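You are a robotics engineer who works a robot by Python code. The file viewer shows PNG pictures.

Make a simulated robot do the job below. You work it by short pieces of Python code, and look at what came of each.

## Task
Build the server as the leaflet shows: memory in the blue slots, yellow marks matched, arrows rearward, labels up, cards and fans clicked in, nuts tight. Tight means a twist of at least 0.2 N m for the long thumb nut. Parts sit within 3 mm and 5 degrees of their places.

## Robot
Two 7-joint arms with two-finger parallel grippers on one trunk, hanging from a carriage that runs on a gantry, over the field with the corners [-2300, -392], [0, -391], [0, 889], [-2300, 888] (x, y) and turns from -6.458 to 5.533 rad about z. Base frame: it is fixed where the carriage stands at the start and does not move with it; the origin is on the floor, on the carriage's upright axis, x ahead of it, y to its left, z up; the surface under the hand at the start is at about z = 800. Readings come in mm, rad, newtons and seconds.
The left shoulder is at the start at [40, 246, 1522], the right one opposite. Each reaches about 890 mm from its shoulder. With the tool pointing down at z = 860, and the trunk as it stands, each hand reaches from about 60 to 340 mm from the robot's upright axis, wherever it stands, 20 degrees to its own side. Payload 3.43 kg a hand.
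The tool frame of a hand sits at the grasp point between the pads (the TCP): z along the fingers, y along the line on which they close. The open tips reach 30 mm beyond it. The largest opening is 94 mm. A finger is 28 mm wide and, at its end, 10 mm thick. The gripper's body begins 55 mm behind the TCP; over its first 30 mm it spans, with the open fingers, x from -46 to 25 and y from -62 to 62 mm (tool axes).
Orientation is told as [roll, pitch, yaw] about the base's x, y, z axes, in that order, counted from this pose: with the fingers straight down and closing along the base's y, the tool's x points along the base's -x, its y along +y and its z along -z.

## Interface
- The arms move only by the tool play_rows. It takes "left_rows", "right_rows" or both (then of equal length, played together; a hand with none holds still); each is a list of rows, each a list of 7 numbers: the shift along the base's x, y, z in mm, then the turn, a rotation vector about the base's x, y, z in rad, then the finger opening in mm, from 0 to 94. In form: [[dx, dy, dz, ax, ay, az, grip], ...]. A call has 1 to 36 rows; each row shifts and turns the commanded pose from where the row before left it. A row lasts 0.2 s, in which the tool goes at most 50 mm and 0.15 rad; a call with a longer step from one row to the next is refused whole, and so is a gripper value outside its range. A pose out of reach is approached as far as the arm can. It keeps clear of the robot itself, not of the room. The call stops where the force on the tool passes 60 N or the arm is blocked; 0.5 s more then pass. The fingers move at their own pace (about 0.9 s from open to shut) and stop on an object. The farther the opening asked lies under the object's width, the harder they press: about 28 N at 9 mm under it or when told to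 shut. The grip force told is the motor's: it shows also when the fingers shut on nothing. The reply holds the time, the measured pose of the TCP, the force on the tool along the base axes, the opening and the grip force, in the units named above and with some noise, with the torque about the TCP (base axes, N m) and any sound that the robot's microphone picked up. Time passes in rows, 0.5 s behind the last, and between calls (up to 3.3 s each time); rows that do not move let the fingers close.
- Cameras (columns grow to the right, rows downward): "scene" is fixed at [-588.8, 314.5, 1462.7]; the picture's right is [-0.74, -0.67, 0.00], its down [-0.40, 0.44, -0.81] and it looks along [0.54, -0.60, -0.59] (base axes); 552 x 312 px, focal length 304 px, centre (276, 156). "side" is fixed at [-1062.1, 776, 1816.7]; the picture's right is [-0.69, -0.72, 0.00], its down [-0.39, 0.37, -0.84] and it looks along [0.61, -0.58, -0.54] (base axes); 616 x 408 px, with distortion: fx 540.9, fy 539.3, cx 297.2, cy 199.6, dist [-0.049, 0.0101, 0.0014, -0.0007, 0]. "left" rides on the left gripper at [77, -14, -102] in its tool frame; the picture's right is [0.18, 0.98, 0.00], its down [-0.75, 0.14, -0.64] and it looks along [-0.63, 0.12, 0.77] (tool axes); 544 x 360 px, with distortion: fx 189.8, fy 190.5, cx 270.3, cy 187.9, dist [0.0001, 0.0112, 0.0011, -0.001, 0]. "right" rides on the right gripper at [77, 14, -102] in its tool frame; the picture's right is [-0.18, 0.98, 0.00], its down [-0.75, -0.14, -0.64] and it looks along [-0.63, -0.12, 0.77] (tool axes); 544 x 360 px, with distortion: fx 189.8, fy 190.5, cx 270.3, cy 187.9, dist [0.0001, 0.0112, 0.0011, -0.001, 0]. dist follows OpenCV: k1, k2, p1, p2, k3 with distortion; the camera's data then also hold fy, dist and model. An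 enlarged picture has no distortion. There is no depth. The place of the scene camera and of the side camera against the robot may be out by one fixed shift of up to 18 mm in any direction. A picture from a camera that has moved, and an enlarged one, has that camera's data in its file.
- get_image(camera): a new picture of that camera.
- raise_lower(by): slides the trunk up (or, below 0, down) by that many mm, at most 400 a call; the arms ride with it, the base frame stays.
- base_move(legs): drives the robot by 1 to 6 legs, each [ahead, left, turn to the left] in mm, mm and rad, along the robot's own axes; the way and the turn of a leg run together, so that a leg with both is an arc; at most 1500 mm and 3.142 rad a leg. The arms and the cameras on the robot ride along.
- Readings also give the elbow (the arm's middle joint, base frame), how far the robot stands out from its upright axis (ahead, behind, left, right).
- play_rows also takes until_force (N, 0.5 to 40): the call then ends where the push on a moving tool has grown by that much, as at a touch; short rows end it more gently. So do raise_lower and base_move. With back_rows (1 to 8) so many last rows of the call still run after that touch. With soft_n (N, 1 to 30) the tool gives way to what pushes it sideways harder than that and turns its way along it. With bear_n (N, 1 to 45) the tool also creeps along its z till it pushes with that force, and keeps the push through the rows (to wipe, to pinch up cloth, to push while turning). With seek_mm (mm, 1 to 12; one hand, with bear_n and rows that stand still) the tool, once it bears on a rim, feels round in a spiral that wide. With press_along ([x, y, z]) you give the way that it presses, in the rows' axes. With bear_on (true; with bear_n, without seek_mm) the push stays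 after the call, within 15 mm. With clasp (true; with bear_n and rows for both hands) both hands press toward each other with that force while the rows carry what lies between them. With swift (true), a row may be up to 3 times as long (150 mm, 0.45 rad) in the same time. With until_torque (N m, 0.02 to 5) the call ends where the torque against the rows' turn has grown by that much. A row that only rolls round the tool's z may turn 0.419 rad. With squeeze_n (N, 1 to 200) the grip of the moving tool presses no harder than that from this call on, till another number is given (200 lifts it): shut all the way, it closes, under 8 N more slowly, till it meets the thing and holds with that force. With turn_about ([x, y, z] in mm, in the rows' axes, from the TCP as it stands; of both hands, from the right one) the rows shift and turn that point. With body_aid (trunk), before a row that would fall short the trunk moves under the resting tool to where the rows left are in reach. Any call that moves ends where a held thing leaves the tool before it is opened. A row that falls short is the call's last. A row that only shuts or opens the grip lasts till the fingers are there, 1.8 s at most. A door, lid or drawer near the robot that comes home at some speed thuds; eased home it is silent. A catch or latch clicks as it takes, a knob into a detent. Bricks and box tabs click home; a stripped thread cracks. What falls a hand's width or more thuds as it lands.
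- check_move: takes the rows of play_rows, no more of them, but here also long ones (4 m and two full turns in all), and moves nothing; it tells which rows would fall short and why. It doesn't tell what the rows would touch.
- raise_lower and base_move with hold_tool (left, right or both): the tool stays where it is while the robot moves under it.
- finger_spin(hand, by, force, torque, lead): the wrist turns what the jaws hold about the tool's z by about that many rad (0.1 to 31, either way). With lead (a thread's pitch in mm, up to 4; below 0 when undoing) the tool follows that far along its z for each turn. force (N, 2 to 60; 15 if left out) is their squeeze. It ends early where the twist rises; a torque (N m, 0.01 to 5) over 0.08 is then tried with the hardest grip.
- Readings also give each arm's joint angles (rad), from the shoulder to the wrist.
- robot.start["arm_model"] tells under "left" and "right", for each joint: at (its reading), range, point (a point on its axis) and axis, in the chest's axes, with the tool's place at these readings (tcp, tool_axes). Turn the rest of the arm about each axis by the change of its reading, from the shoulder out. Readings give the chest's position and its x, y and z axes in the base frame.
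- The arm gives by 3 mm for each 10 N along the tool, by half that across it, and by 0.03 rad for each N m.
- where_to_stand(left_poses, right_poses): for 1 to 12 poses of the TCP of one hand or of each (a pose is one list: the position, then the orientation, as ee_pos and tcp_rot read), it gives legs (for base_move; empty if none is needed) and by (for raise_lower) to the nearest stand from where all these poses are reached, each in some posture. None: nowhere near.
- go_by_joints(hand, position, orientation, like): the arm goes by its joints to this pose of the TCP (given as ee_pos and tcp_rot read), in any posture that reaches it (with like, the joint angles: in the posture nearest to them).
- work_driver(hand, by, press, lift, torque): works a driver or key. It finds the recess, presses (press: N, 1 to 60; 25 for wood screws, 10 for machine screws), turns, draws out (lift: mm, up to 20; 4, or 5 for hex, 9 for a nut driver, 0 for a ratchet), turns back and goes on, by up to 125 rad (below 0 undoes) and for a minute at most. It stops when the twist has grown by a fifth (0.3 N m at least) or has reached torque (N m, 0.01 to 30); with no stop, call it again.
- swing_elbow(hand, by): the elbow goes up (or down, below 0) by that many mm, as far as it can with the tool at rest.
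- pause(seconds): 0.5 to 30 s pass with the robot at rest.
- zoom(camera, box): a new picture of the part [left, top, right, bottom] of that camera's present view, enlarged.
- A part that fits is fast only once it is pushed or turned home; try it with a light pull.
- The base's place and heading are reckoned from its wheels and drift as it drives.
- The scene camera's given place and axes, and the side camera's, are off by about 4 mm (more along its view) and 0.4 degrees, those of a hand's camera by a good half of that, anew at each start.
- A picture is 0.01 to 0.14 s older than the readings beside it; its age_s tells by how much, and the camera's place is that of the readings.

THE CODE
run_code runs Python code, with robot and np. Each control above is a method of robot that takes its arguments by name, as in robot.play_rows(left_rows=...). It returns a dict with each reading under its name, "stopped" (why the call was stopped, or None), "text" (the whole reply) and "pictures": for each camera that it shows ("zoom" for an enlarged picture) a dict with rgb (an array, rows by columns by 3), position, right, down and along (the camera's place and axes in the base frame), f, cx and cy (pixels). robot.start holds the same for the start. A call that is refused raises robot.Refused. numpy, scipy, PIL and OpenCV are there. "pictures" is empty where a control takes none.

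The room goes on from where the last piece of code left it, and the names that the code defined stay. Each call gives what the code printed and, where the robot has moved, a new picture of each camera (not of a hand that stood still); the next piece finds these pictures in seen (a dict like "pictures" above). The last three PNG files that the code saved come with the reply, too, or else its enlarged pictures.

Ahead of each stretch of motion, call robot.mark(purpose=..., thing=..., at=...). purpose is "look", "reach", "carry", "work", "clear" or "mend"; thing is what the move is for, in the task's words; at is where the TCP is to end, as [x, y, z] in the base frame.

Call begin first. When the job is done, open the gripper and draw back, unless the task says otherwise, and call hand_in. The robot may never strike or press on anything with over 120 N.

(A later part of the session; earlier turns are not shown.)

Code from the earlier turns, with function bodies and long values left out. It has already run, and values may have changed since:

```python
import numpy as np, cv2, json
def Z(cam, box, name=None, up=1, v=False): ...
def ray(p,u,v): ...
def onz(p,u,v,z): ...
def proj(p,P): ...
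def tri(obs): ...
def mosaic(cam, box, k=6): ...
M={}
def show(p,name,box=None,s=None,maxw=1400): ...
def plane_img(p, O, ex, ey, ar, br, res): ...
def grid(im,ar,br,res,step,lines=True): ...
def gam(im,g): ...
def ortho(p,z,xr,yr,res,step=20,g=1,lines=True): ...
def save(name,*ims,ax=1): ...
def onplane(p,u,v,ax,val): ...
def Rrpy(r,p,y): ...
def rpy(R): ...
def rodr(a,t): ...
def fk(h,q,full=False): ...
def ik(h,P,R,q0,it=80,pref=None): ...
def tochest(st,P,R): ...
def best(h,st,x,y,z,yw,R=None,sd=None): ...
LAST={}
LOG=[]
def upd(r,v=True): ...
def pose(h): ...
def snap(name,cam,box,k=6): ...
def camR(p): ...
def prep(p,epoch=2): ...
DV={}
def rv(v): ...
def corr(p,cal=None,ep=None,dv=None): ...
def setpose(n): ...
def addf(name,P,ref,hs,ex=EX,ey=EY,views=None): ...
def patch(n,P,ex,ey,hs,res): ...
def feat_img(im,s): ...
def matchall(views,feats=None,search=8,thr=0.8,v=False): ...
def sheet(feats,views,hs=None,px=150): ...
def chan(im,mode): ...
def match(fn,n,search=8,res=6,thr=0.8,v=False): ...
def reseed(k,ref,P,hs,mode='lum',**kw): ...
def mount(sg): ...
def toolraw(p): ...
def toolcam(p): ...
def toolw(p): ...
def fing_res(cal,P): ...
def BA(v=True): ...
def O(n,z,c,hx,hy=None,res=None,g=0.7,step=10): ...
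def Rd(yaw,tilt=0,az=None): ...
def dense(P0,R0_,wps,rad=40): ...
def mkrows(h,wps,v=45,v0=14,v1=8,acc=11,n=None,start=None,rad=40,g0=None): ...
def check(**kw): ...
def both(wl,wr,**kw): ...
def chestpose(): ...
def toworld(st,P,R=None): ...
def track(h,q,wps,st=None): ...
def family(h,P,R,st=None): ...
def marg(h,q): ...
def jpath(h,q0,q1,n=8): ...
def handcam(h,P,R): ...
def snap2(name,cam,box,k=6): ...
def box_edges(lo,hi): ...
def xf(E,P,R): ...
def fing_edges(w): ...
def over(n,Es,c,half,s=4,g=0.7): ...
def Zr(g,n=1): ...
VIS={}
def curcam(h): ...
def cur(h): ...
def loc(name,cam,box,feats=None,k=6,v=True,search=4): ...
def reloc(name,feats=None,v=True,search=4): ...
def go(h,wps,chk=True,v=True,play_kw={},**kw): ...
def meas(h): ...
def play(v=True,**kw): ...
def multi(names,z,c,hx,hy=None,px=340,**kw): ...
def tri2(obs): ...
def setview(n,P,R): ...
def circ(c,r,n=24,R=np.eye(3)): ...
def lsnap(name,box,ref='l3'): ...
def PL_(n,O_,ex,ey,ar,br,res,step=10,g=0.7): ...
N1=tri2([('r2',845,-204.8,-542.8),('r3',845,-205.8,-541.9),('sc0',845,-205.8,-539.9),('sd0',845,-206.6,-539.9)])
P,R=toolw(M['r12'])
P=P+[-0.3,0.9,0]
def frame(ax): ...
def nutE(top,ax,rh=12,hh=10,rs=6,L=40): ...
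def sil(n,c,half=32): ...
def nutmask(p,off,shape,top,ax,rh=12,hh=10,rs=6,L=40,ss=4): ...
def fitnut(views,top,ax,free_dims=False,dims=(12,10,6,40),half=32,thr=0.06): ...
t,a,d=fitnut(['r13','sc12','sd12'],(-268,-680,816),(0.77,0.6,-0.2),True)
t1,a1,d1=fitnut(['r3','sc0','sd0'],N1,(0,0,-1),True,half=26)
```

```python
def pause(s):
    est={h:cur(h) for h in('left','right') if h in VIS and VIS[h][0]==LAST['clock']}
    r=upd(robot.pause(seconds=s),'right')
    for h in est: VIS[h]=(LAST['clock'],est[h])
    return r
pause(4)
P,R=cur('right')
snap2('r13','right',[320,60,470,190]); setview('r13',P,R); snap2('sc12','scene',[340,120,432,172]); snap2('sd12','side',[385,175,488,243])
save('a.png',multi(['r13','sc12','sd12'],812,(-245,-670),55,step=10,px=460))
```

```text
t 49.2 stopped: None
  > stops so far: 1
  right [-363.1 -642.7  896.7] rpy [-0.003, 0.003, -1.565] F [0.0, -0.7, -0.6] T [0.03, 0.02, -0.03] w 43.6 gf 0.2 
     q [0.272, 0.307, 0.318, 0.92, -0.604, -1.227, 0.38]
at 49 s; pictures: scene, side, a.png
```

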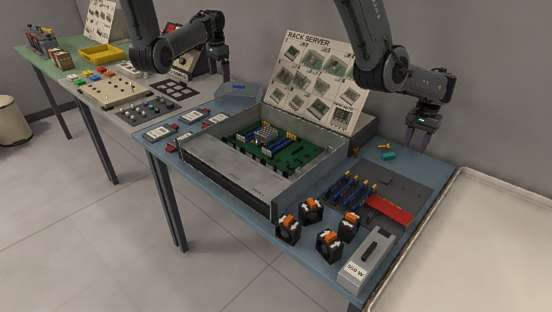

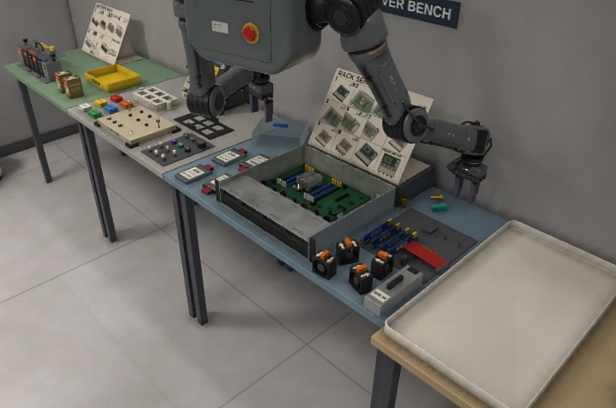

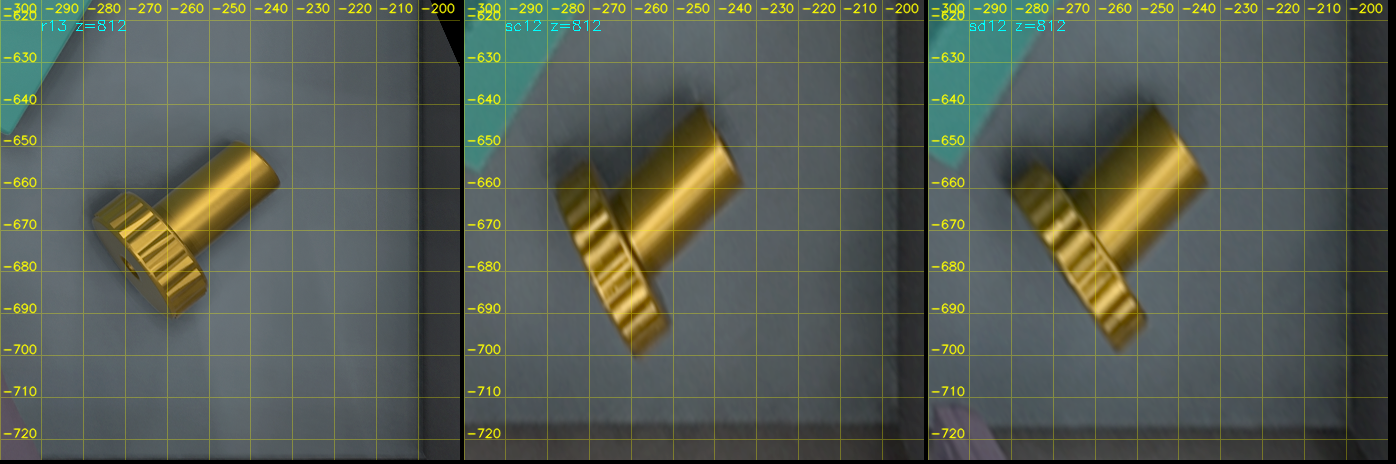

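```python
ND=(12.3,10,6.1,40)
t,a,d=fitnut(['r13','sc12','sd12'],t,a,False,ND)
save('a.png',*[over(n,[nutE(t,a,*d)],t+a*18,42,None)[110:570,110:570] for n in('r13','sc12','sd12')])
NT,NA=t,a; az=np.arctan2(a[1],a[0])
PIN1=np.array([-405.8,-486.7,821.5]);PIN2=np.array([-455.8,-486.7,821.5])
def body_pts():
    E=box_edges((-17,-62,-72),(17,62,-55))+box_edges((-46,-54,-102),(25,54,-70))+box_edges((-42,-42,-150),(42,42,-102))+box_edges((-50,-50,-240),(50,50,-140))+box_edges((66,-2,-134),(106,34,-92))
    return np.array([p for e in E for p in e])
BP=body_pts()
q0=np.array(LAST['right_joint angles'])
for flip in(0,1):
  for tilt in(0,10,15,20,25):
    Rg=Rd(az+np.pi*flip,np.radians(tilt),az); Pg=NT+NA*5-Rg@[0,0,22]
    W=Pg+BP@Rg.T; tr=track('right',q0,[(Pg+[0,0,60],Rg),(Pg,None)])
    print(flip,tilt,'min y %.0f max x %.0f'%(W[:,1].min(),W[:,0].max()),tr[0],'%.2f'%tr[1].min())
```

```text
top [-269.14 -677.25  814.01] axis [0.836, 0.523, -0.168] az 32.1 el -9.7 dims [12.3 10.   6.1 40. ] cost 318
0 0 min y -744 max x -196 [ 0.69  0.24 -0.15  0.16 -0.41 -0.79 -1.67] 0.10
0 10 min y -767 max x -211 [ 0.56  0.09  0.46  0.49  0.09 -1.17 -2.48] -0.64
0 15 min y -779 max x -219 [ 0.07 -6.49  1.92 13.98 10.22 -6.6   5.8 ] -11.47
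0 20 min y -789 max x -226 [ 0.69  0.25  0.59  0.15 -0.01 -1.14 -2.46] -2.02
0 25 min y -800 max x -234 [ 1.05  0.55  0.54 -0.72  0.21 -0.81 -2.7 ] -1.15
1 0 min y -745 max x -157 [ 0.54  0.14  0.22  0.43 -0.01 -0.99  0.96] 0.40
1 10 min y -767 max x -175 [ 0.72  0.88  0.67 -1.17  0.27  0.86  0.19] -1.20
1 15 min y -779 max x -185 [  5.54  -2.74   3.13   4.43 -19.29   5.49  -3.95] -17.82
1 20 min y -789 max x -196 [10.87  4.   -8.24 -1.54 17.28 -1.33  7.15] -15.81
1 25 min y -800 max x -206 [  8.53  -1.02  20.62  -6.47   1.95 -14.46  -4.62] -18.06
at 49 s; pictures: a.png
```

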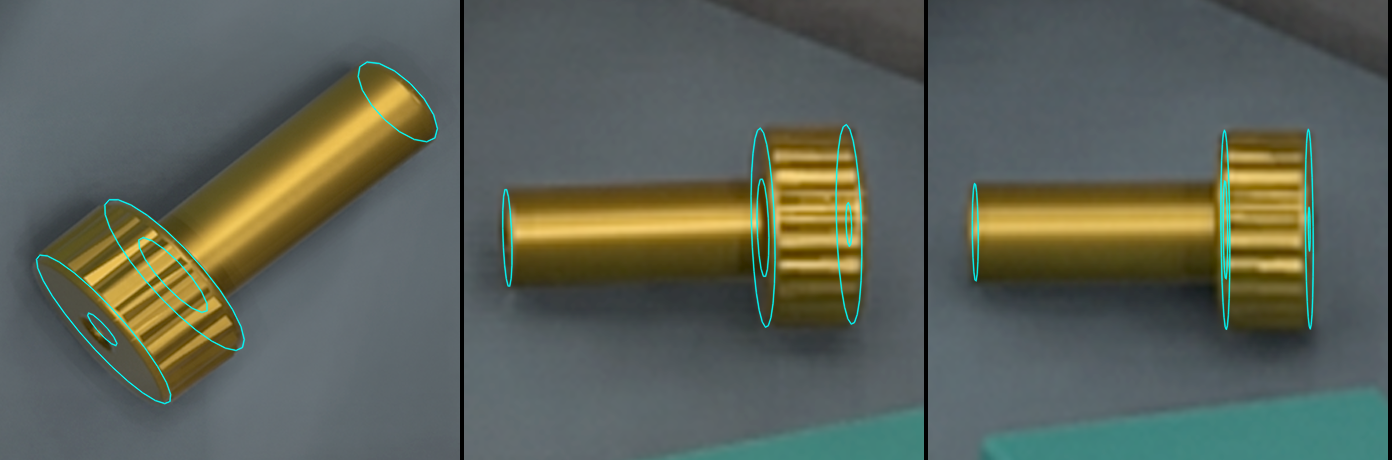

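```python
a=Z('side',[0,90,130,200],'a.png',2); PA=a
b=Z('scene',[330,60,470,180],'b.png',2); PB=b
snap2('r14','right',[330,0,544,260],3); setview('r14',*cur('right')); show(gam(M['r14']['rgb'],0.6),'c.png',s=1.4)
```

```text
c.png scale 1.4 (1081, 889, 3)
at 49 s; pictures: a.png, b.png, c.png
```

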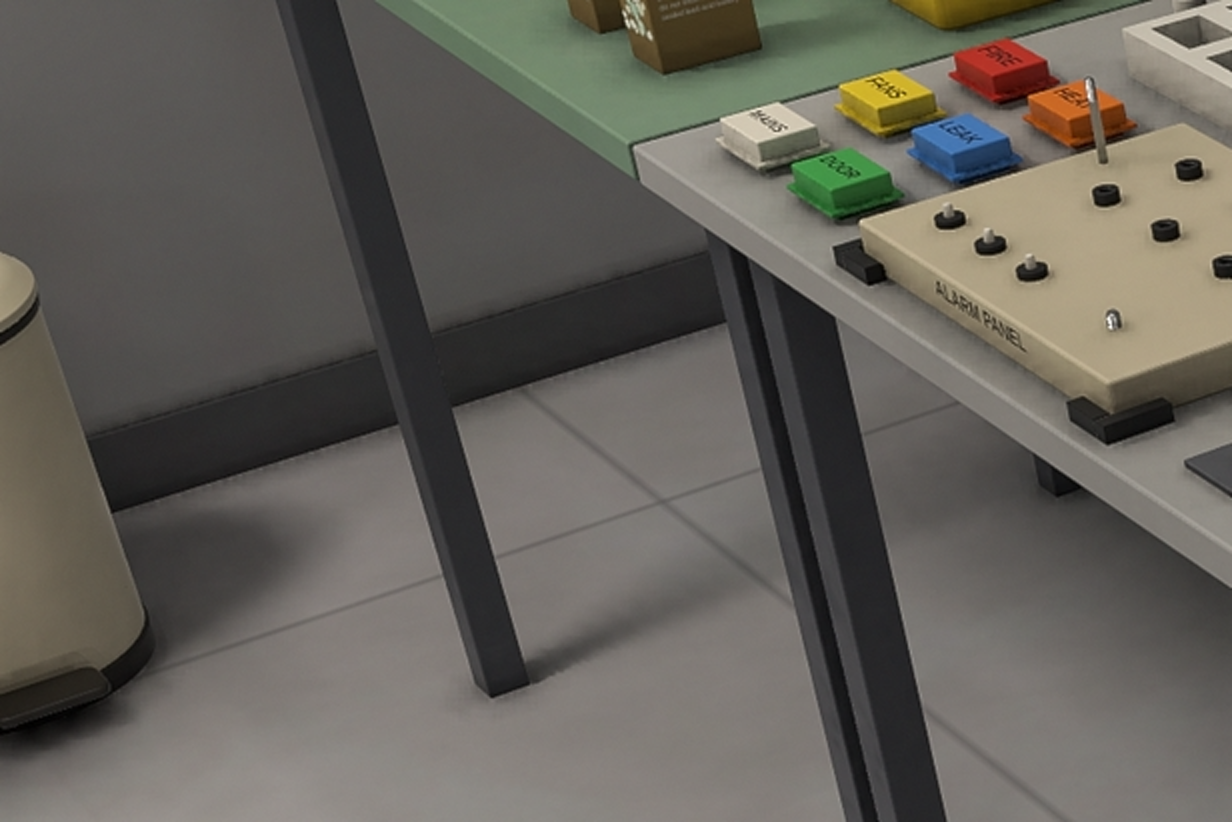

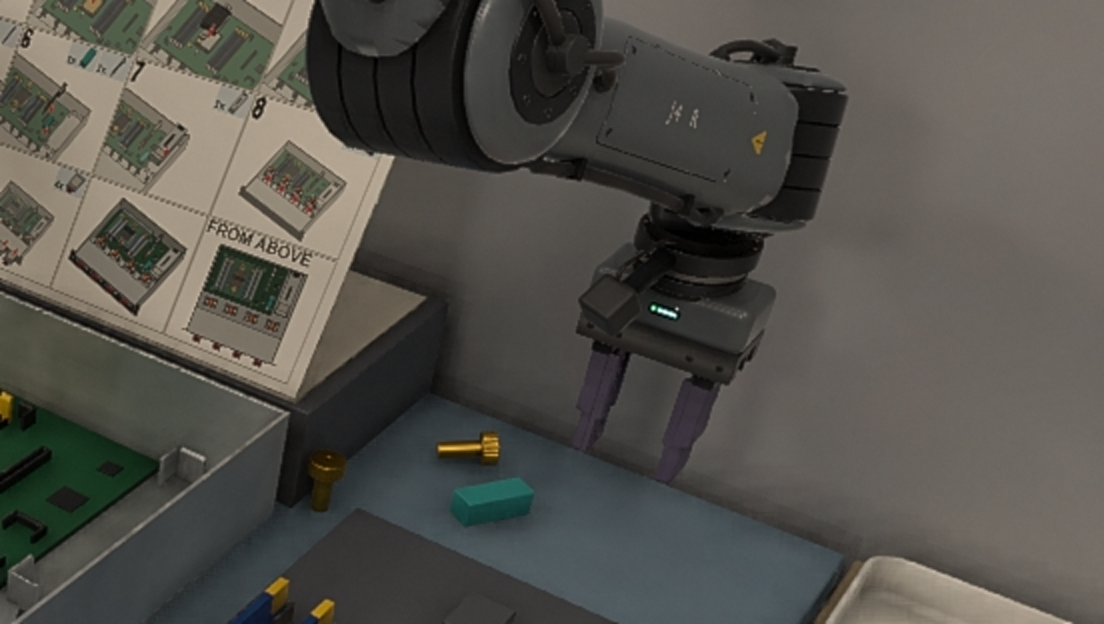

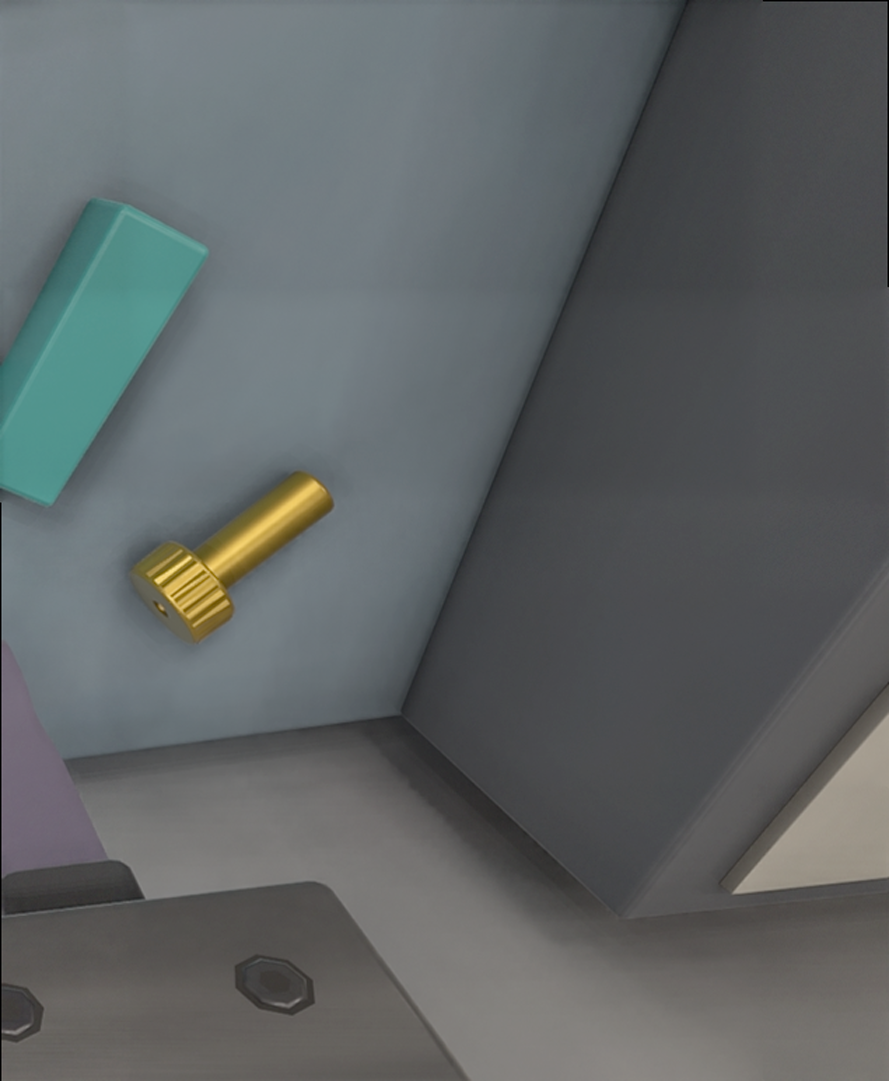

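```python
print(onz(PA,453/2,407/2,0))
NAh=np.array([np.cos(az),np.sin(az),0])
Rg=rv(-NAh*np.radians(6))@Rd(az); print('top leans',-Rg[:,2])
Gc=NT+NA*33; Pg=Gc-Rg@[0,0,25.3]; print(Gc,Pg)
tips=np.array([[x,y,29.5] for x in(-14,14) for y in(-22,-12,12,22)]);print((Pg+tips@Rg.T)[:,2].min())
W=Pg+BP@Rg.T;print(W[:,1].min(),W[:,0].max())
wpsA=[((-300,-645,890),Rd(-0.2)),(Pg-Rg[:,2]*40,Rg,24),(Pg,None)]
tr=track('right',q0,wpsA);print(tr[0],tr[1]);check(right_rows=mkrows('right',wpsA))
qg=tr[0]; nT=Rg.T@(NT-Pg); nA=Rg.T@NA; print('nut in right tool',nT,nA)
ql=np.array(LAST['left_joint angles'])
res=[]
for pos in((0,-400,1030),(-40,-420,1000),(30,-380,1000),(-40,-380,1050)):
  for yw in(0.0,-0.4,0.4):
    for tl in(35,50,65,80):
        Rr=Rd(yw,np.radians(tl)); Pr=np.array(pos,float)-Rr@nT
        a=track('right',qg,[((-280,-630,930),Rg),((-260,-480,990),None),(Pr,Rr)])
        axn=Rr@nA; best_l=None
        for ly in(-1.57,-2.2,-3.14,-0.8):
            v=np.cross([0,0,-1],axn); Rl=rv(v/np.linalg.norm(v)*np.arccos(-axn[2]))@Rd(ly); Pl=np.array(pos)-Rl@[0,0,20.5]
            b=track('left',ql,[(Pl-Rl[:,2]*50,Rl),(Pl,None)])
            if best_l is None or b[1].min()>best_l[0]: best_l=(b[1].min(),ly,b[0])
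        res.append((min(a[1].min(),best_l[0]),pos,yw,tl,a[0],best_l))
for r_ in sorted(res,key=lambda r:-r[0])[:12]: print('%.2f'%r_[0],*r_[1:4],r_[4],'%.2f'%r_[5][0],r_[5][1],r_[5][2])
```

```text
[2873.52 -333.25   -0.  ]
top leans [-0.06  0.09  0.99]
[-241.57 -659.98  808.47] [-242.97 -657.74  833.64]
801.9972792191342
-714.1528397670909 -179.36468863808332
[ 0.52  0.37 -0.52  0.54 -0.7  -0.62 -1.08] [1.42 0.71 2.05 0.51 0.56 0.78 1.92]
check: every row is in reach
nut in right tool [32.53 -0.58 19.79] [-0.99  0.02  0.17]
-24.22 (-40, -380, 1050) 0.4 50 [-0.09  0.42 -0.18  1.97 -1.61 -0.3   0.26] -24.22 -0.8 [ -0.79   1.29  19.3   -2.73 -18.79  17.17  -1.18]
-27.15 (0, -400, 1030) -0.4 35 [-0.35  0.22 -0.3   2.15 -0.89 -1.02  0.36] -27.15 -3.14 [-26.47 -10.88 -18.02 -15.19 -21.28 -21.    -5.79]
-36.48 (-40, -420, 1000) -0.4 35 [-0.37  0.25 -0.18  2.07 -0.94 -0.9   0.3 ] -36.48 -2.2 [ -8.6   -2.42  26.58 -30.95 -28.88 -12.7  -15.64]
-38.72 (-40, -380, 1050) 0.0 50 [-0.36  0.36 -0.05  2.14 -1.32 -0.45  0.31] -38.72 -1.57 [ 22.14 -35.05 -20.6  -11.97 -23.1  -28.54  -6.04]
-39.76 (30, -380, 1000) 0.0 50 [-0.31  0.22 -0.21  1.94 -1.15 -0.58  0.09] -39.76 -1.57 [ -3.22  -4.34 -39.63   7.74  29.9   28.2  -22.08]
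-39.84 (-40, -380, 1050) 0.0 35 [-0.19  0.38 -0.24  2.19 -1.47 -0.75  0.62] -39.84 -2.2 [ -1.87 -15.19  14.48 -12.48 -10.45   1.52  -6.64]
-40.64 (30, -380, 1000) 0.0 35 [-0.19  0.21 -0.36  1.96 -1.2  -0.91  0.3 ] -40.64 -3.14 [  0.68 -11.01   6.3  -11.94  25.35  12.79 -13.82]
-41.05 (-40, -380, 1050) -0.4 35 [-0.43  0.27 -0.18  2.28 -1.07 -0.98  0.5 ] -41.05 -3.14 [-28.96 -39.85  31.58  -1.2  -25.97  -2.31  19.58]
-41.42 (-40, -420, 1000) 0.4 50 [ 0.    0.38 -0.2   1.69 -1.57 -0.33  0.06] -41.42 -0.8 [-22.82  16.4  -22.33  19.57  26.34  16.69   8.01]
-42.44 (0, -400, 1030) -0.4 80 [-0.6   0.08  0.06  1.88 -0.98  0.07 -0.17] -42.44 -0.8 [-28.78 -15.48 -45.01  36.69   6.13  28.09 -21.55]
-48.13 (0, -400, 1030) 0.4 35 [ 0.08  0.31 -0.4   1.9  -1.65 -0.65  0.44] -48.13 -0.8 [  3.17 -15.37 -14.85  50.64 -31.62  28.17  29.29]
-48.36 (30, -380, 1000) 0.4 35 [ 0.03  0.24 -0.44  1.82 -1.54 -0.76  0.31] -48.36 -1.57 [ -5.13  18.83 -23.49  10.33  -1.87  40.15 -51.36]
at 49 s; pictures: scene, side
```

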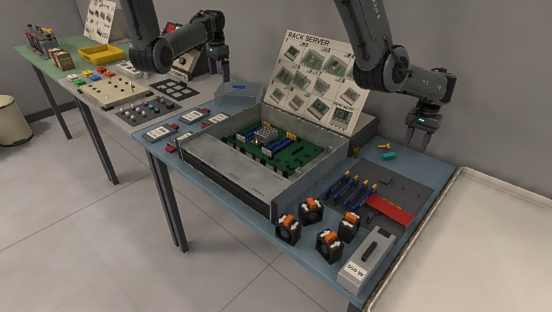

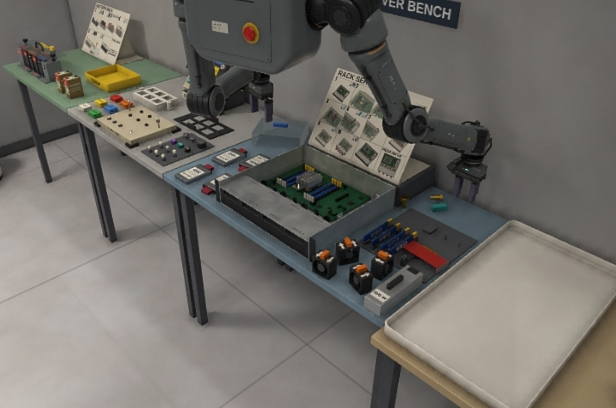

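```python
def bestfam(h,P,R,seeds):
    Pc,Rc=tochest(chestpose(),P,R); o=None
    for s in seeds:
        q,err,m,pts=ik(h,Pc,Rc,s,45)
        if err<2 and (o is None or m.min()>o[0]): o=(m.min(),q)
    return o
res=[]
for pos in((0,-400,1030),(-60,-420,1000),(40,-380,1000)):
  for yw in(0.0,-0.5,-1.0,0.5):
    for tl in(35,50,65,80):
        Rr=Rd(yw+np.pi,np.radians(tl),yw); Pr=np.array(pos,float)-Rr@nT
        axn=Rr@nA; best_l=None
        for ly in(-1.57,-2.2,-3.0,-0.8):
            v=np.cross([0,0,-1],axn); Rl=rv(v/np.linalg.norm(v)*np.arccos(-axn[2]))@Rd(ly); Pl=np.array(pos)-Rl@[0,0,20.5]
            b=track('left',ql,[(Pl-Rl[:,2]*50,Rl),(Pl,None)])
            if best_l is None or b[1].min()>best_l[0]: best_l=(b[1].min(),ly,b[0])
        for mid in(1.6,-1.4):
            a=track('right',qg,[((-280,-630,930),Rg),((-290,-480,990),Rd(mid)),(Pr,Rr)])
            res.append((min(a[1].min(),best_l[0]),pos,yw,tl,mid,a[0],best_l))
for r_ in sorted(res,key=lambda r:-r[0])[:14]: print('%.2f'%r_[0],*r_[1:5],r_[5],'%.2f'%r_[6][0],r_[6][1],r_[6][2])
```

```text
0.12 (-60, -420, 1000) -0.5 80 1.6 [-0.33  0.72 -0.76  1.59  0.08  0.53 -2.85] 0.18 -2.2 [ 0.09 -0.14 -0.92  1.53 -0.08 -1.69  0.17]
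0.12 (-60, -420, 1000) -1.0 80 1.6 [-0.39  0.54 -0.96  1.59  0.73  0.34 -2.75] 0.18 -2.2 [ 0.09 -0.15 -0.91  1.53 -0.08 -1.69  0.16]
0.12 (-60, -420, 1000) -0.5 65 1.6 [-0.37  0.82 -0.72  1.81  0.02  0.15 -2.83] 0.13 -0.8 [-0.04 -0.27 -0.72  1.53  0.42 -1.67  0.88]
0.12 (40, -380, 1000) -1.0 80 1.6 [-0.28  0.35 -1.18  1.48  0.89  0.27 -2.83] 0.15 -1.57 [-0.07  0.07 -0.82  1.84  0.07 -1.72  0.55]
0.09 (-60, -420, 1000) -1.0 65 1.6 [-0.4   0.65 -0.97  1.82  0.67 -0.05 -2.81] 0.09 -1.57 [ 0.03 -0.3  -0.68  1.44  0.15 -1.77  0.37]
0.08 (0, -400, 1030) -0.5 80 1.6 [-0.33  0.67 -0.82  1.73  0.11  0.37 -2.92] 0.08 -1.57 [ 0.02 -0.01 -0.89  1.79  0.06 -1.8   0.62]
0.08 (0, -400, 1030) -1.0 80 1.6 [-0.35  0.48 -1.08  1.67  0.81  0.23 -2.87] 0.08 -1.57 [ 0.02 -0.02 -0.88  1.79  0.06 -1.8   0.61]
0.07 (0, -400, 1030) -0.5 65 1.6 [-0.36  0.75 -0.8   1.93  0.06 -0.02 -2.89] 0.07 -2.2 [-0.17 -0.24 -0.5   1.79 -0.13 -1.8  -0.22]
0.06 (0, -400, 1030) 0.0 65 1.6 [-0.1   0.79 -0.71  1.78 -0.58  0.18 -2.94] 0.19 -2.2 [-0.23 -0.18 -0.54  1.87 -0.15 -1.67 -0.2 ]
0.05 (40, -380, 1000) -0.5 65 1.6 [-0.29  0.64 -0.93  1.81  0.13 -0.01 -2.95] 0.13 -2.2 [-0.25 -0.21 -0.41  1.83 -0.15 -1.74 -0.31]
0.05 (40, -380, 1000) -0.5 80 1.6 [-0.27  0.56 -0.94  1.6   0.17  0.39 -2.95] 0.16 -1.57 [-0.07  0.08 -0.83  1.84  0.07 -1.72  0.56]
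0.02 (40, -380, 1000) -1.0 65 1.6 [-0.25  0.45 -1.26  1.71  0.88 -0.13 -2.92] 0.02 -2.2 [-0.17 -0.19 -0.46  1.75 -0.14 -1.86 -0.24]
0.01 (-60, -420, 1000) 0.0 65 1.6 [-0.08  0.84 -0.71  1.62 -0.61  0.36 -3.  ] 0.19 -1.57 [-0.11 -0.21 -0.7   1.64  0.14 -1.55  0.34]
0.00 (40, -380, 1000) 0.0 65 1.6 [-0.06  0.68 -0.82  1.69 -0.52  0.14 -3.  ] 0.23 -1.57 [-0.31 -0.13 -0.49  1.9   0.07 -1.6   0.16]
at 49 s; pictures: none, as the robot has not moved
```

```python
Pg=Gc-Rg@[0,0,24.3]
robot.mark(purpose='mend',thing='fallen long thumb nut',at=Pg.tolist())
go('right',[((-310,-645,890),Rd(-0.1),23),(Pg-Rg[:,2]*45,Rg,23),(Pg-Rg[:,2]*22,None)],rad=[30,12])
snap2('r15','right',[150,30,400,215]); setview('r15',*cur('right')); snap2('sc15','scene',[340,120,432,172])
P,R=cur('right')
save('a.png',over('r15',[nutE(NT,NA,*ND),xf(fing_edges(23),P,R)],NT+NA*18,55,None),over('sc15',[nutE(NT,NA,*ND),xf(fing_edges(23),P,R)],NT+NA*18+[0,0,15],60,None))
```

```text
t 53.7 stopped: None
  > right joints allow a turn about the tool's z of: [6.283, -3.491]
  > stops so far: 1
  right [-245.9 -655.8  852.6] rpy [-0.099, -0.004, 0.553] F [-0.5, 0.0, 0.3] T [0.02, -0.04, 0.01] w 22.5 gf 0.1 
     q [0.487, 0.421, -0.506, 0.675, -0.77, -0.674, -0.99]
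  est right [-244.13 -655.88  854.52] [-0.105, 0.0, 0.559] commanded (measured differs by [-2.8  0.2 -2.3])
at 54 s; pictures: scene, right, side, a.png
```

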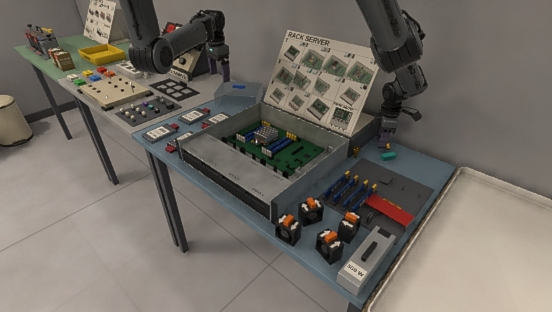

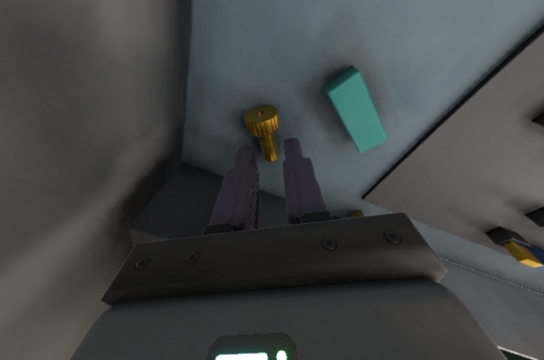

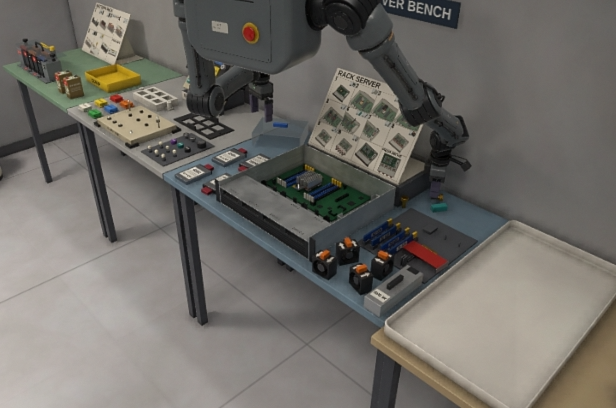

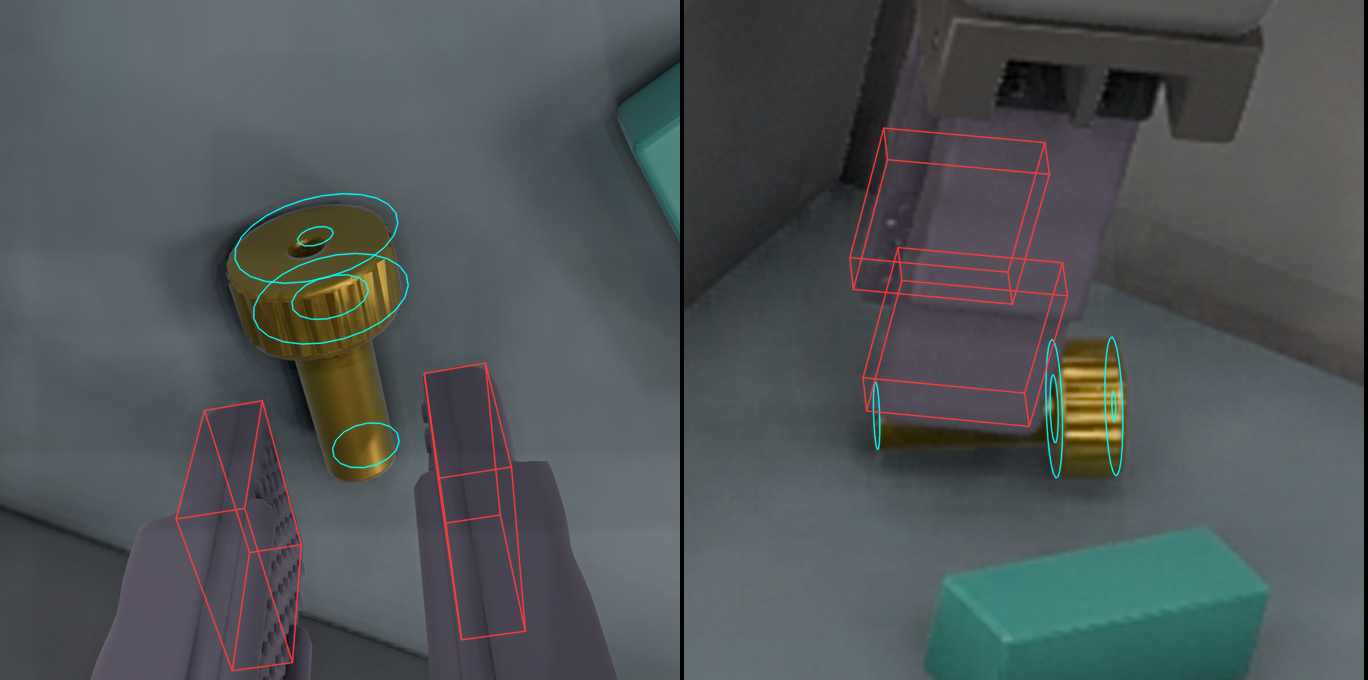

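```python
P,R=meas('right'); setview('r15',P,R)
t2,a2,_=fitnut(['r15'],NT,NA,False,ND)
dP=(NT+NA*15)-(t2+a2*15); print('offset',dP)
P=P+dP*0.8; VIS['right']=(LAST['clock'],(P,R)); setview('r15',P,R); print(P)
save('a.png',over('r15',[nutE(NT,NA,*ND),xf(fing_edges(23),P,R)],NT+NA*18,55,None),over('sc15',[nutE(NT,NA,*ND),xf(fing_edges(23),P,R)],NT+NA*18+[0,0,15],60,None))
if np.linalg.norm(dP)<2:
    r=go('right',[(Pg-Rg[:,2]*10,Rg,23),(Pg,None)],v=4,v0=4,v1=2,acc=1,rad=4,play_kw=dict(until_force=4))
```

```text
top [-270.33 -677.75  814.75] axis [0.836, 0.524, -0.165] az 32.1 el -9.5 dims [12.3 10.   6.1 40. ] cost 187
offset [ 1.19  0.5  -0.78]
[-245.32 -656.    851.64]
t 55.3 stopped: None
  > right joints allow a turn about the tool's z of: [6.283, -3.491]
  > stops so far: 1
  right [-243.1 -659.3  833. ] rpy [-0.106, 0.002, 0.562] F [-0.5, 0.9, 0.0] T [0.04, 0.02, 0.03] w 22.5 gf 0.0 
     q [0.531, 0.372, -0.536, 0.532, -0.695, -0.607, -1.077]
  est right [-242.91 -657.83  832.64] [-0.105, 0.0, 0.559] commanded (measured differs by [ 1.3 -0.  -0.3])
at 55 s; pictures: scene, right, side, a.png
```

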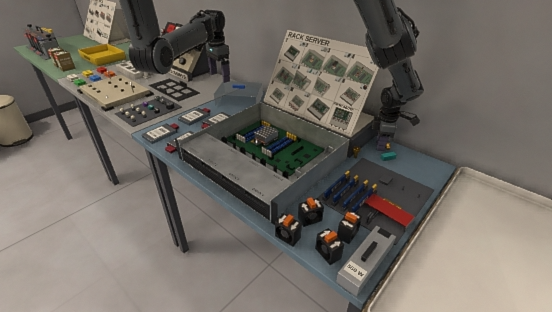

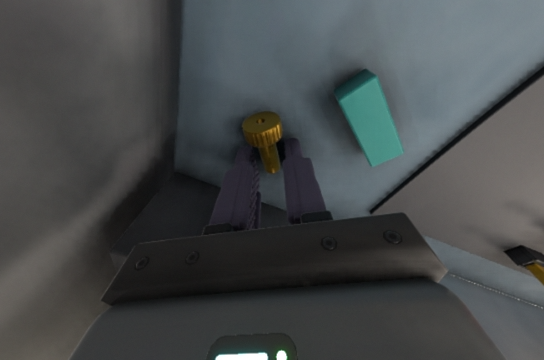

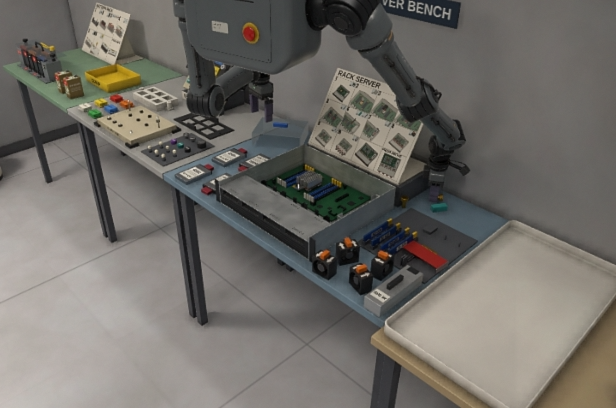

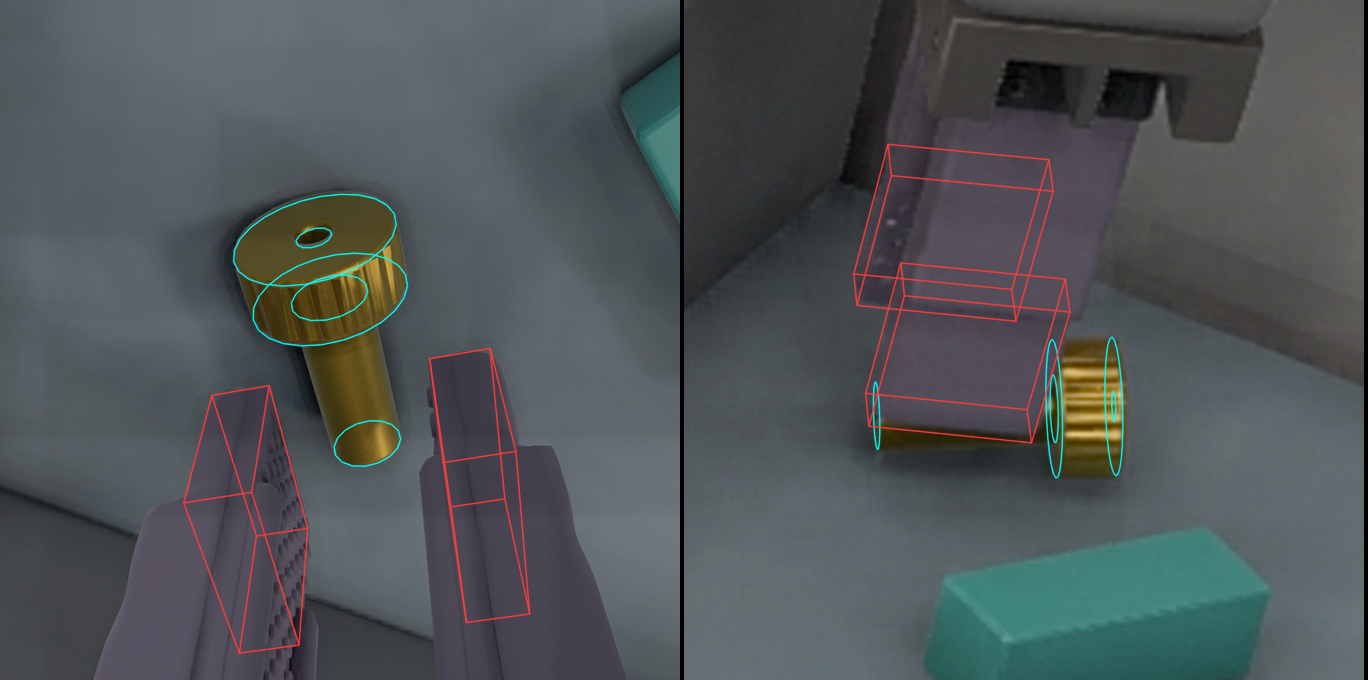

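```python
play(right_rows=Zr(0,1))
def tsnap(name,cam,box):
    "hand picture expressed in its own tool frame"
    p=snap2(name,cam,box); setview(name,*cur(cam)); q=toolcam(p); M[name+'T']=dict(q,cam=cam,raw=p['raw'],epoch=p['epoch']); return M[name+'T']
def setpose(n):
    if n.endswith('T'): return
    p=M[n]; t,R=corr(p,dv=DV.get(n)); p['position']=t; p['right'],p['down'],p['along']=R.T
tsnap('r16','right',[220,95,311,190])
P,R=cur('right')
nT,nA,_=fitnut(['r16T'],R.T@(NT-P),R.T@NA,False,ND)
save('a.png',over('r16T',[nutE(nT,nA,*ND),fing_edges(LAST['right_grip_width'])],nT+nA*18,35,None))
print('expected',R.T@(NT-P),R.T@NA)
qg=np.array(LAST['right_joint angles']); res=[]
nT0,nA0=R.T@(NT-P),R.T@NA
for pos in((-60,-430,990),(-10,-420,990),(-60,-400,1030)):
  for yw in(-0.3,-0.6,-0.9):
    for tl in(65,75):
      for ro in(0,-0.25,0.25):
        Rr=Rd(yw+np.pi,np.radians(tl),yw)@rv([0,0,ro]); Pr=np.array(pos,float)-Rr@nT0
        axn=Rr@nA0; best_l=None
        for ly in(-1.57,-1.0,-2.2):
            v=np.cross([0,0,-1],axn); Rl=rv(v/np.linalg.norm(v)*np.arccos(-axn[2]))@Rd(ly); Pl=np.array(pos)-Rl@[0,0,20.5]
            b=track('left',ql,[(Pl-Rl[:,2]*50,Rl),(Pl,None)])
            if best_l is None or b[1].min()>best_l[0]: best_l=(b[1].min(),ly,b[0])
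        a=track('right',qg,[((-280,-630,930),Rg),((-290,-480,990),Rd(1.6)),(Pr,Rr)])
        res.append((min(a[1].min(),best_l[0]),pos,yw,tl,ro,a[0],best_l,axn))
for r_ in sorted(res,key=lambda r:-r[0])[:10]: print('%.2f'%r_[0],*r_[1:5],r_[5],'%.2f'%r_[6][0],r_[6][1],r_[6][2],r_[7])
```

```text
t 56.1 stopped: None
  > right joints allow a turn about the tool's z of: [6.283, -3.491]
  > stops so far: 1
  right [-243.3 -659.3  833.1] rpy [-0.106, 0.002, 0.562] F [0.2, -0.3, 0.4] T [-0.03, 0.01, 0.03] w 11.1 gf 28.2 
     q [0.531, 0.372, -0.536, 0.532, -0.695, -0.609, -1.075]
  est right [-242.91 -657.83  832.64] [-0.105, 0.0, 0.559] commanded (measured differs by [-0.2  0.   0.1])
top [32.02  0.06 20.56] axis [-0.977, -0.026, 0.21] az -178.5 el 12.1 dims [12.3 10.   6.1 40. ] cost 2473
expected [32.53 -0.58 18.79] [-0.99  0.02  0.17]
0.13 (-60, -430, 990) -0.6 75 0 [-0.33  0.72 -0.8   1.63  0.2   0.38 -2.81] 0.20 -1.57 [ 0.06 -0.2  -0.85  1.48  0.15 -1.65  0.5 ] [-0.09  0.04 -1.  ]
0.13 (-60, -430, 990) -0.9 75 0 [-0.37  0.62 -0.93  1.64  0.58  0.25 -2.76] 0.18 -1.57 [ 0.08 -0.21 -0.84  1.46  0.15 -1.67  0.5 ] [-0.07  0.06 -1.  ]
0.13 (-10, -420, 990) -0.6 75 0 [-0.28  0.64 -0.89  1.63  0.23  0.31 -2.86] 0.19 -2.2 [-0.02 -0.12 -0.71  1.62 -0.1  -1.68 -0.02] [-0.09  0.04 -1.  ]
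0.13 (-60, -400, 1030) -0.3 65 0 [-0.36  0.91 -0.67  1.89 -0.18  0.19 -2.85] 0.14 -1.57 [-0.12 -0.22 -0.72  1.72  0.11 -1.7   0.38] [-0.26  0.06 -0.96]
0.13 (-10, -420, 990) -0.6 65 0 [-0.29  0.7  -0.88  1.77  0.18  0.04 -2.85] 0.15 -1.57 [-0.08 -0.24 -0.56  1.6   0.12 -1.71  0.23] [-0.23  0.14 -0.96]
0.13 (-10, -420, 990) -0.9 75 0 [-0.3   0.53 -1.03  1.61  0.64  0.2  -2.81] 0.17 -2.2 [-0.01 -0.14 -0.71  1.6  -0.1  -1.71 -0.02] [-0.07  0.06 -1.  ]
0.12 (-60, -430, 990) -0.3 65 0 [-0.23  0.84 -0.73  1.7  -0.23  0.26 -2.86] 0.12 -1.57 [-0.07 -0.28 -0.64  1.53  0.15 -1.59  0.29] [-0.26  0.06 -0.96]
0.12 (-60, -400, 1030) -0.3 75 0 [-0.34  0.86 -0.71  1.76 -0.14  0.43 -2.89] 0.12 -2.2 [-0.01 -0.15 -0.85  1.69 -0.11 -1.75  0.13] [-0.09  0.01 -1.  ]
0.11 (-10, -420, 990) -0.3 65 0 [-0.19  0.75 -0.79  1.71 -0.2   0.16 -2.89] 0.18 -1.0 [-0.12 -0.22 -0.6   1.65  0.33 -1.64  0.62] [-0.26  0.06 -0.96]
0.11 (-60, -430, 990) -0.3 75 0 [-0.2   0.78 -0.76  1.56 -0.19  0.51 -2.9 ] 0.22 -1.57 [ 0.06 -0.18 -0.86  1.5   0.15 -1.63  0.51] [-0.09  0.01 -1.  ]
at 56 s; pictures: scene, right, side, a.png
```

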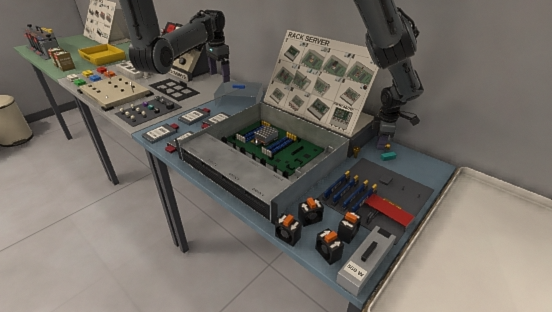

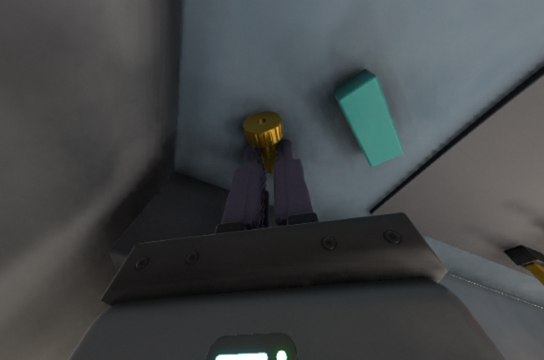

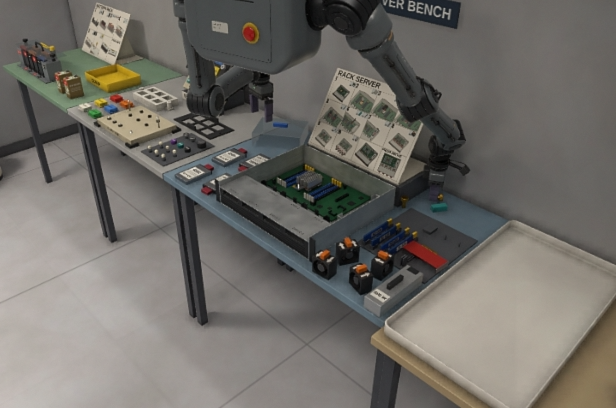

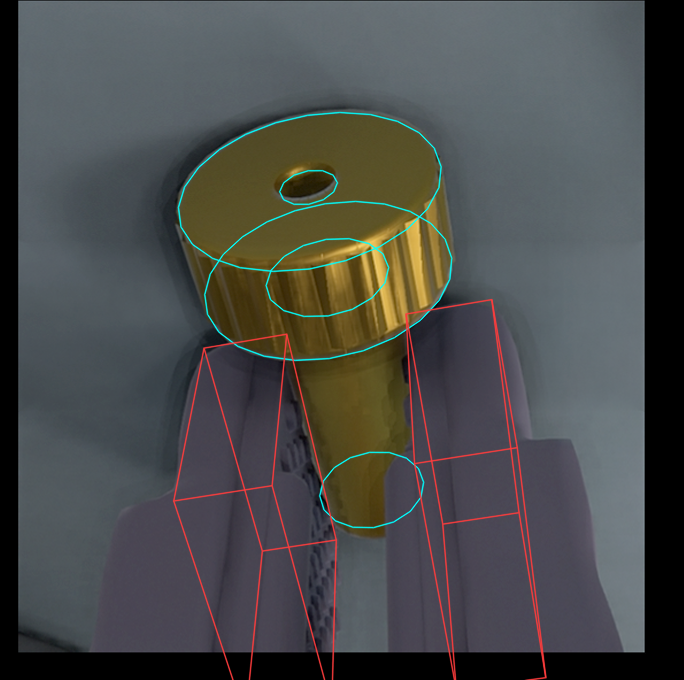

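```python
nT=np.array([32.5,0,18.9]);nA=np.array([-0.985,0,0.172])
def boxpts(lo,hi,st=18):
    g=[np.linspace(lo[i],hi[i],max(2,int((hi[i]-lo[i])/st)+2)) for i in range(3)]; return np.stack(np.meshgrid(*g),-1).reshape(-1,3)
def handpts(h,w):
    sg=1 if h=='right' else -1
    th=np.linspace(0,2*np.pi,16,endpoint=False)
    ring=np.concatenate([np.stack([np.cos(th)*r,np.sin(th)*r,0*th+z],1) for r,z in((43,-105),(43,-135),(55,-155),(58,-190),(55,-225))])
    return np.concatenate([boxpts((-14,w/2,0),(14,w/2+10,30)),boxpts((-14,-w/2-10,0),(14,-w/2,30)),boxpts((-14,w/2,-55),(14,w/2+15,0)),boxpts((-14,-w/2-15,-55),(14,-w/2,0)),
      boxpts((-18,-max(52,w/2+15),-72),(25,max(52,w/2+15),-55)),boxpts((-46,-53,-102),(25,53,-70)),boxpts((66,-2,-134),(106,34,-92))*[1,sg,1],ring])
def sdbox(P,lo,hi):
    d=np.maximum(np.array(lo)-P,P-np.array(hi)); return np.linalg.norm(np.maximum(d,0),axis=1)+np.minimum(d.max(1),0)
ENV={'table':((-2000,-735,700),(2000,-70,802)),'wall':((-2000,-900,0),(2000,-737,2500)),'stand':((-190,-735,800),(265,-530,885)),
 'wallR':((-183,-521,800),(-178,-110,886)),'wallL':((234,-521,800),(240,-110,886)),'wallB':((-183,-522,800),(240,-517,886)),'cover':((-183,-226,800),(240,-110,874)),
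 'heatsink':((75,-434,812),(131,-364,852)),'dimms':((-352,-420,800),(-238,-282,846)),'fans':((-410,-255,800),(-215,-75,880)),'psu':((-485,-260,800),(-420,-70,860)),'baffle':((360,-700,800),(560,-470,890))}
def clear(h,rows,extra=None,start=None,skip=()):
    P,R=start or cur(h); out={}
    for i,w in enumerate(rows):
        P=P+w[:3];R=rv(w[3:6])@R; pts=handpts(h,w[6]); pts=pts if extra is None else np.r_[pts,extra]; W=P+pts@R.T
        ds={k:sdbox(W,*b).min() for k,b in ENV.items() if k not in skip}
        L=W-[0,-553,928.3]; Lq=np.stack([L[:,0],L@[0,-0.485,0.8745],L@[0,0.8745,0.485]],1); ds['leaflet']=sdbox(Lq,(-178,-52,-5),(252,262,0)).min()
        for k,d in ds.items():
            if k not in out or d<out[k][0]: out[k]=(round(float(d)),i+1)
    print(h,'clear:',{k:v for k,v in out.items() if v[0]<45})
def align(axn,yaw):
    v=np.cross([0,0,-1],axn); n=np.linalg.norm(v); return (rv(v/n*np.arccos(-axn[2])) if n>1e-9 else np.eye(3))@Rd(yaw)
HO=np.array([0,-420,985.]); Rr=Rd(-0.6+np.pi,np.radians(77),-0.6); Pr=HO-Rr@nT; axn=Rr@nA; Rl=align(axn,-1.57); Pl=HO-Rl@[0,0,20.5]
P,R=cur('right')
wr=[(P-R[:,2]*55,None),((-290,-590,945),Rd(0.9)),((-280,-480,990),Rd(1.8)),(Pr,Rr)]
wl=[((150,-420,1065),None,40),(Pl-Rl[:,2]*38,Rl,40)]
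a=mkrows('right',wr,rad=[25,40,40]);b=mkrows('left',wl,n=len(a))
print(len(a));clear('right',a);clear('left',b);c=check(left_rows=b,right_rows=a)
```

```text
25
right clear: {'table': (14, 1), 'wall': (28, 1), 'stand': (26, 1), 'leaflet': (21, 2)}
left clear: {}
check: left hand would fall short: row 8, 9, 10, 11, 12, 13, 14, 15, 16, 17, 18, 19, 20, 21, 22, 23, 24 (row 8: the arm would meet the robot's body; short by 9.0 mm and 0.0 rad; another posture of the arm reaches the last pose; with body_aid the robot looks for a place from which the rows are in reach)
at 56 s; pictures: scene, side
```

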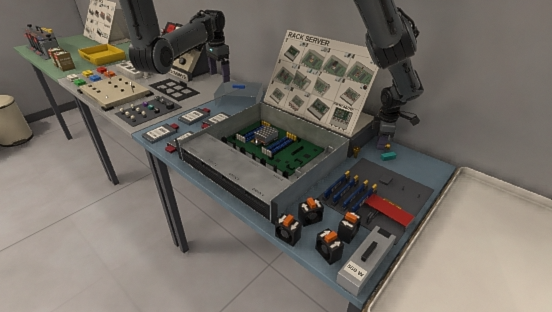

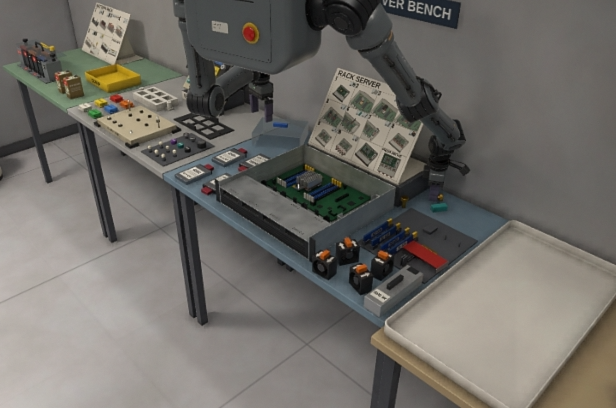

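```python
for zz,ly in((960,-1.57),(960,-1.3),(950,-1.57)):
    HO=np.array([0,-420,zz*1.]); Pr=HO-Rr@nT; Rl=align(axn,ly); Pl=HO-Rl@[0,0,20.5]
    wr=[(P-R[:,2]*55,None),((-290,-590,945),Rd(0.9)),((-280,-480,990),Rd(1.8)),(Pr,Rr)]
    wl=[(Pl-Rl[:,2]*35,Rl,40)]
    a=mkrows('right',wr,rad=[25,40,40]);b=mkrows('left',wl,n=len(a))
    print(zz,ly,len(a));clear('right',a);clear('left',b);c=check(left_rows=b,right_rows=a)
    if 'every row' in c['text']: break
```

```text
960 -1.57 25
right clear: {'table': (14, 1), 'wall': (28, 1), 'stand': (26, 1), 'wallR': (33, 25), 'leaflet': (21, 2)}
left clear: {}
check: every row is in reach
at 56 s; pictures: scene, side
```

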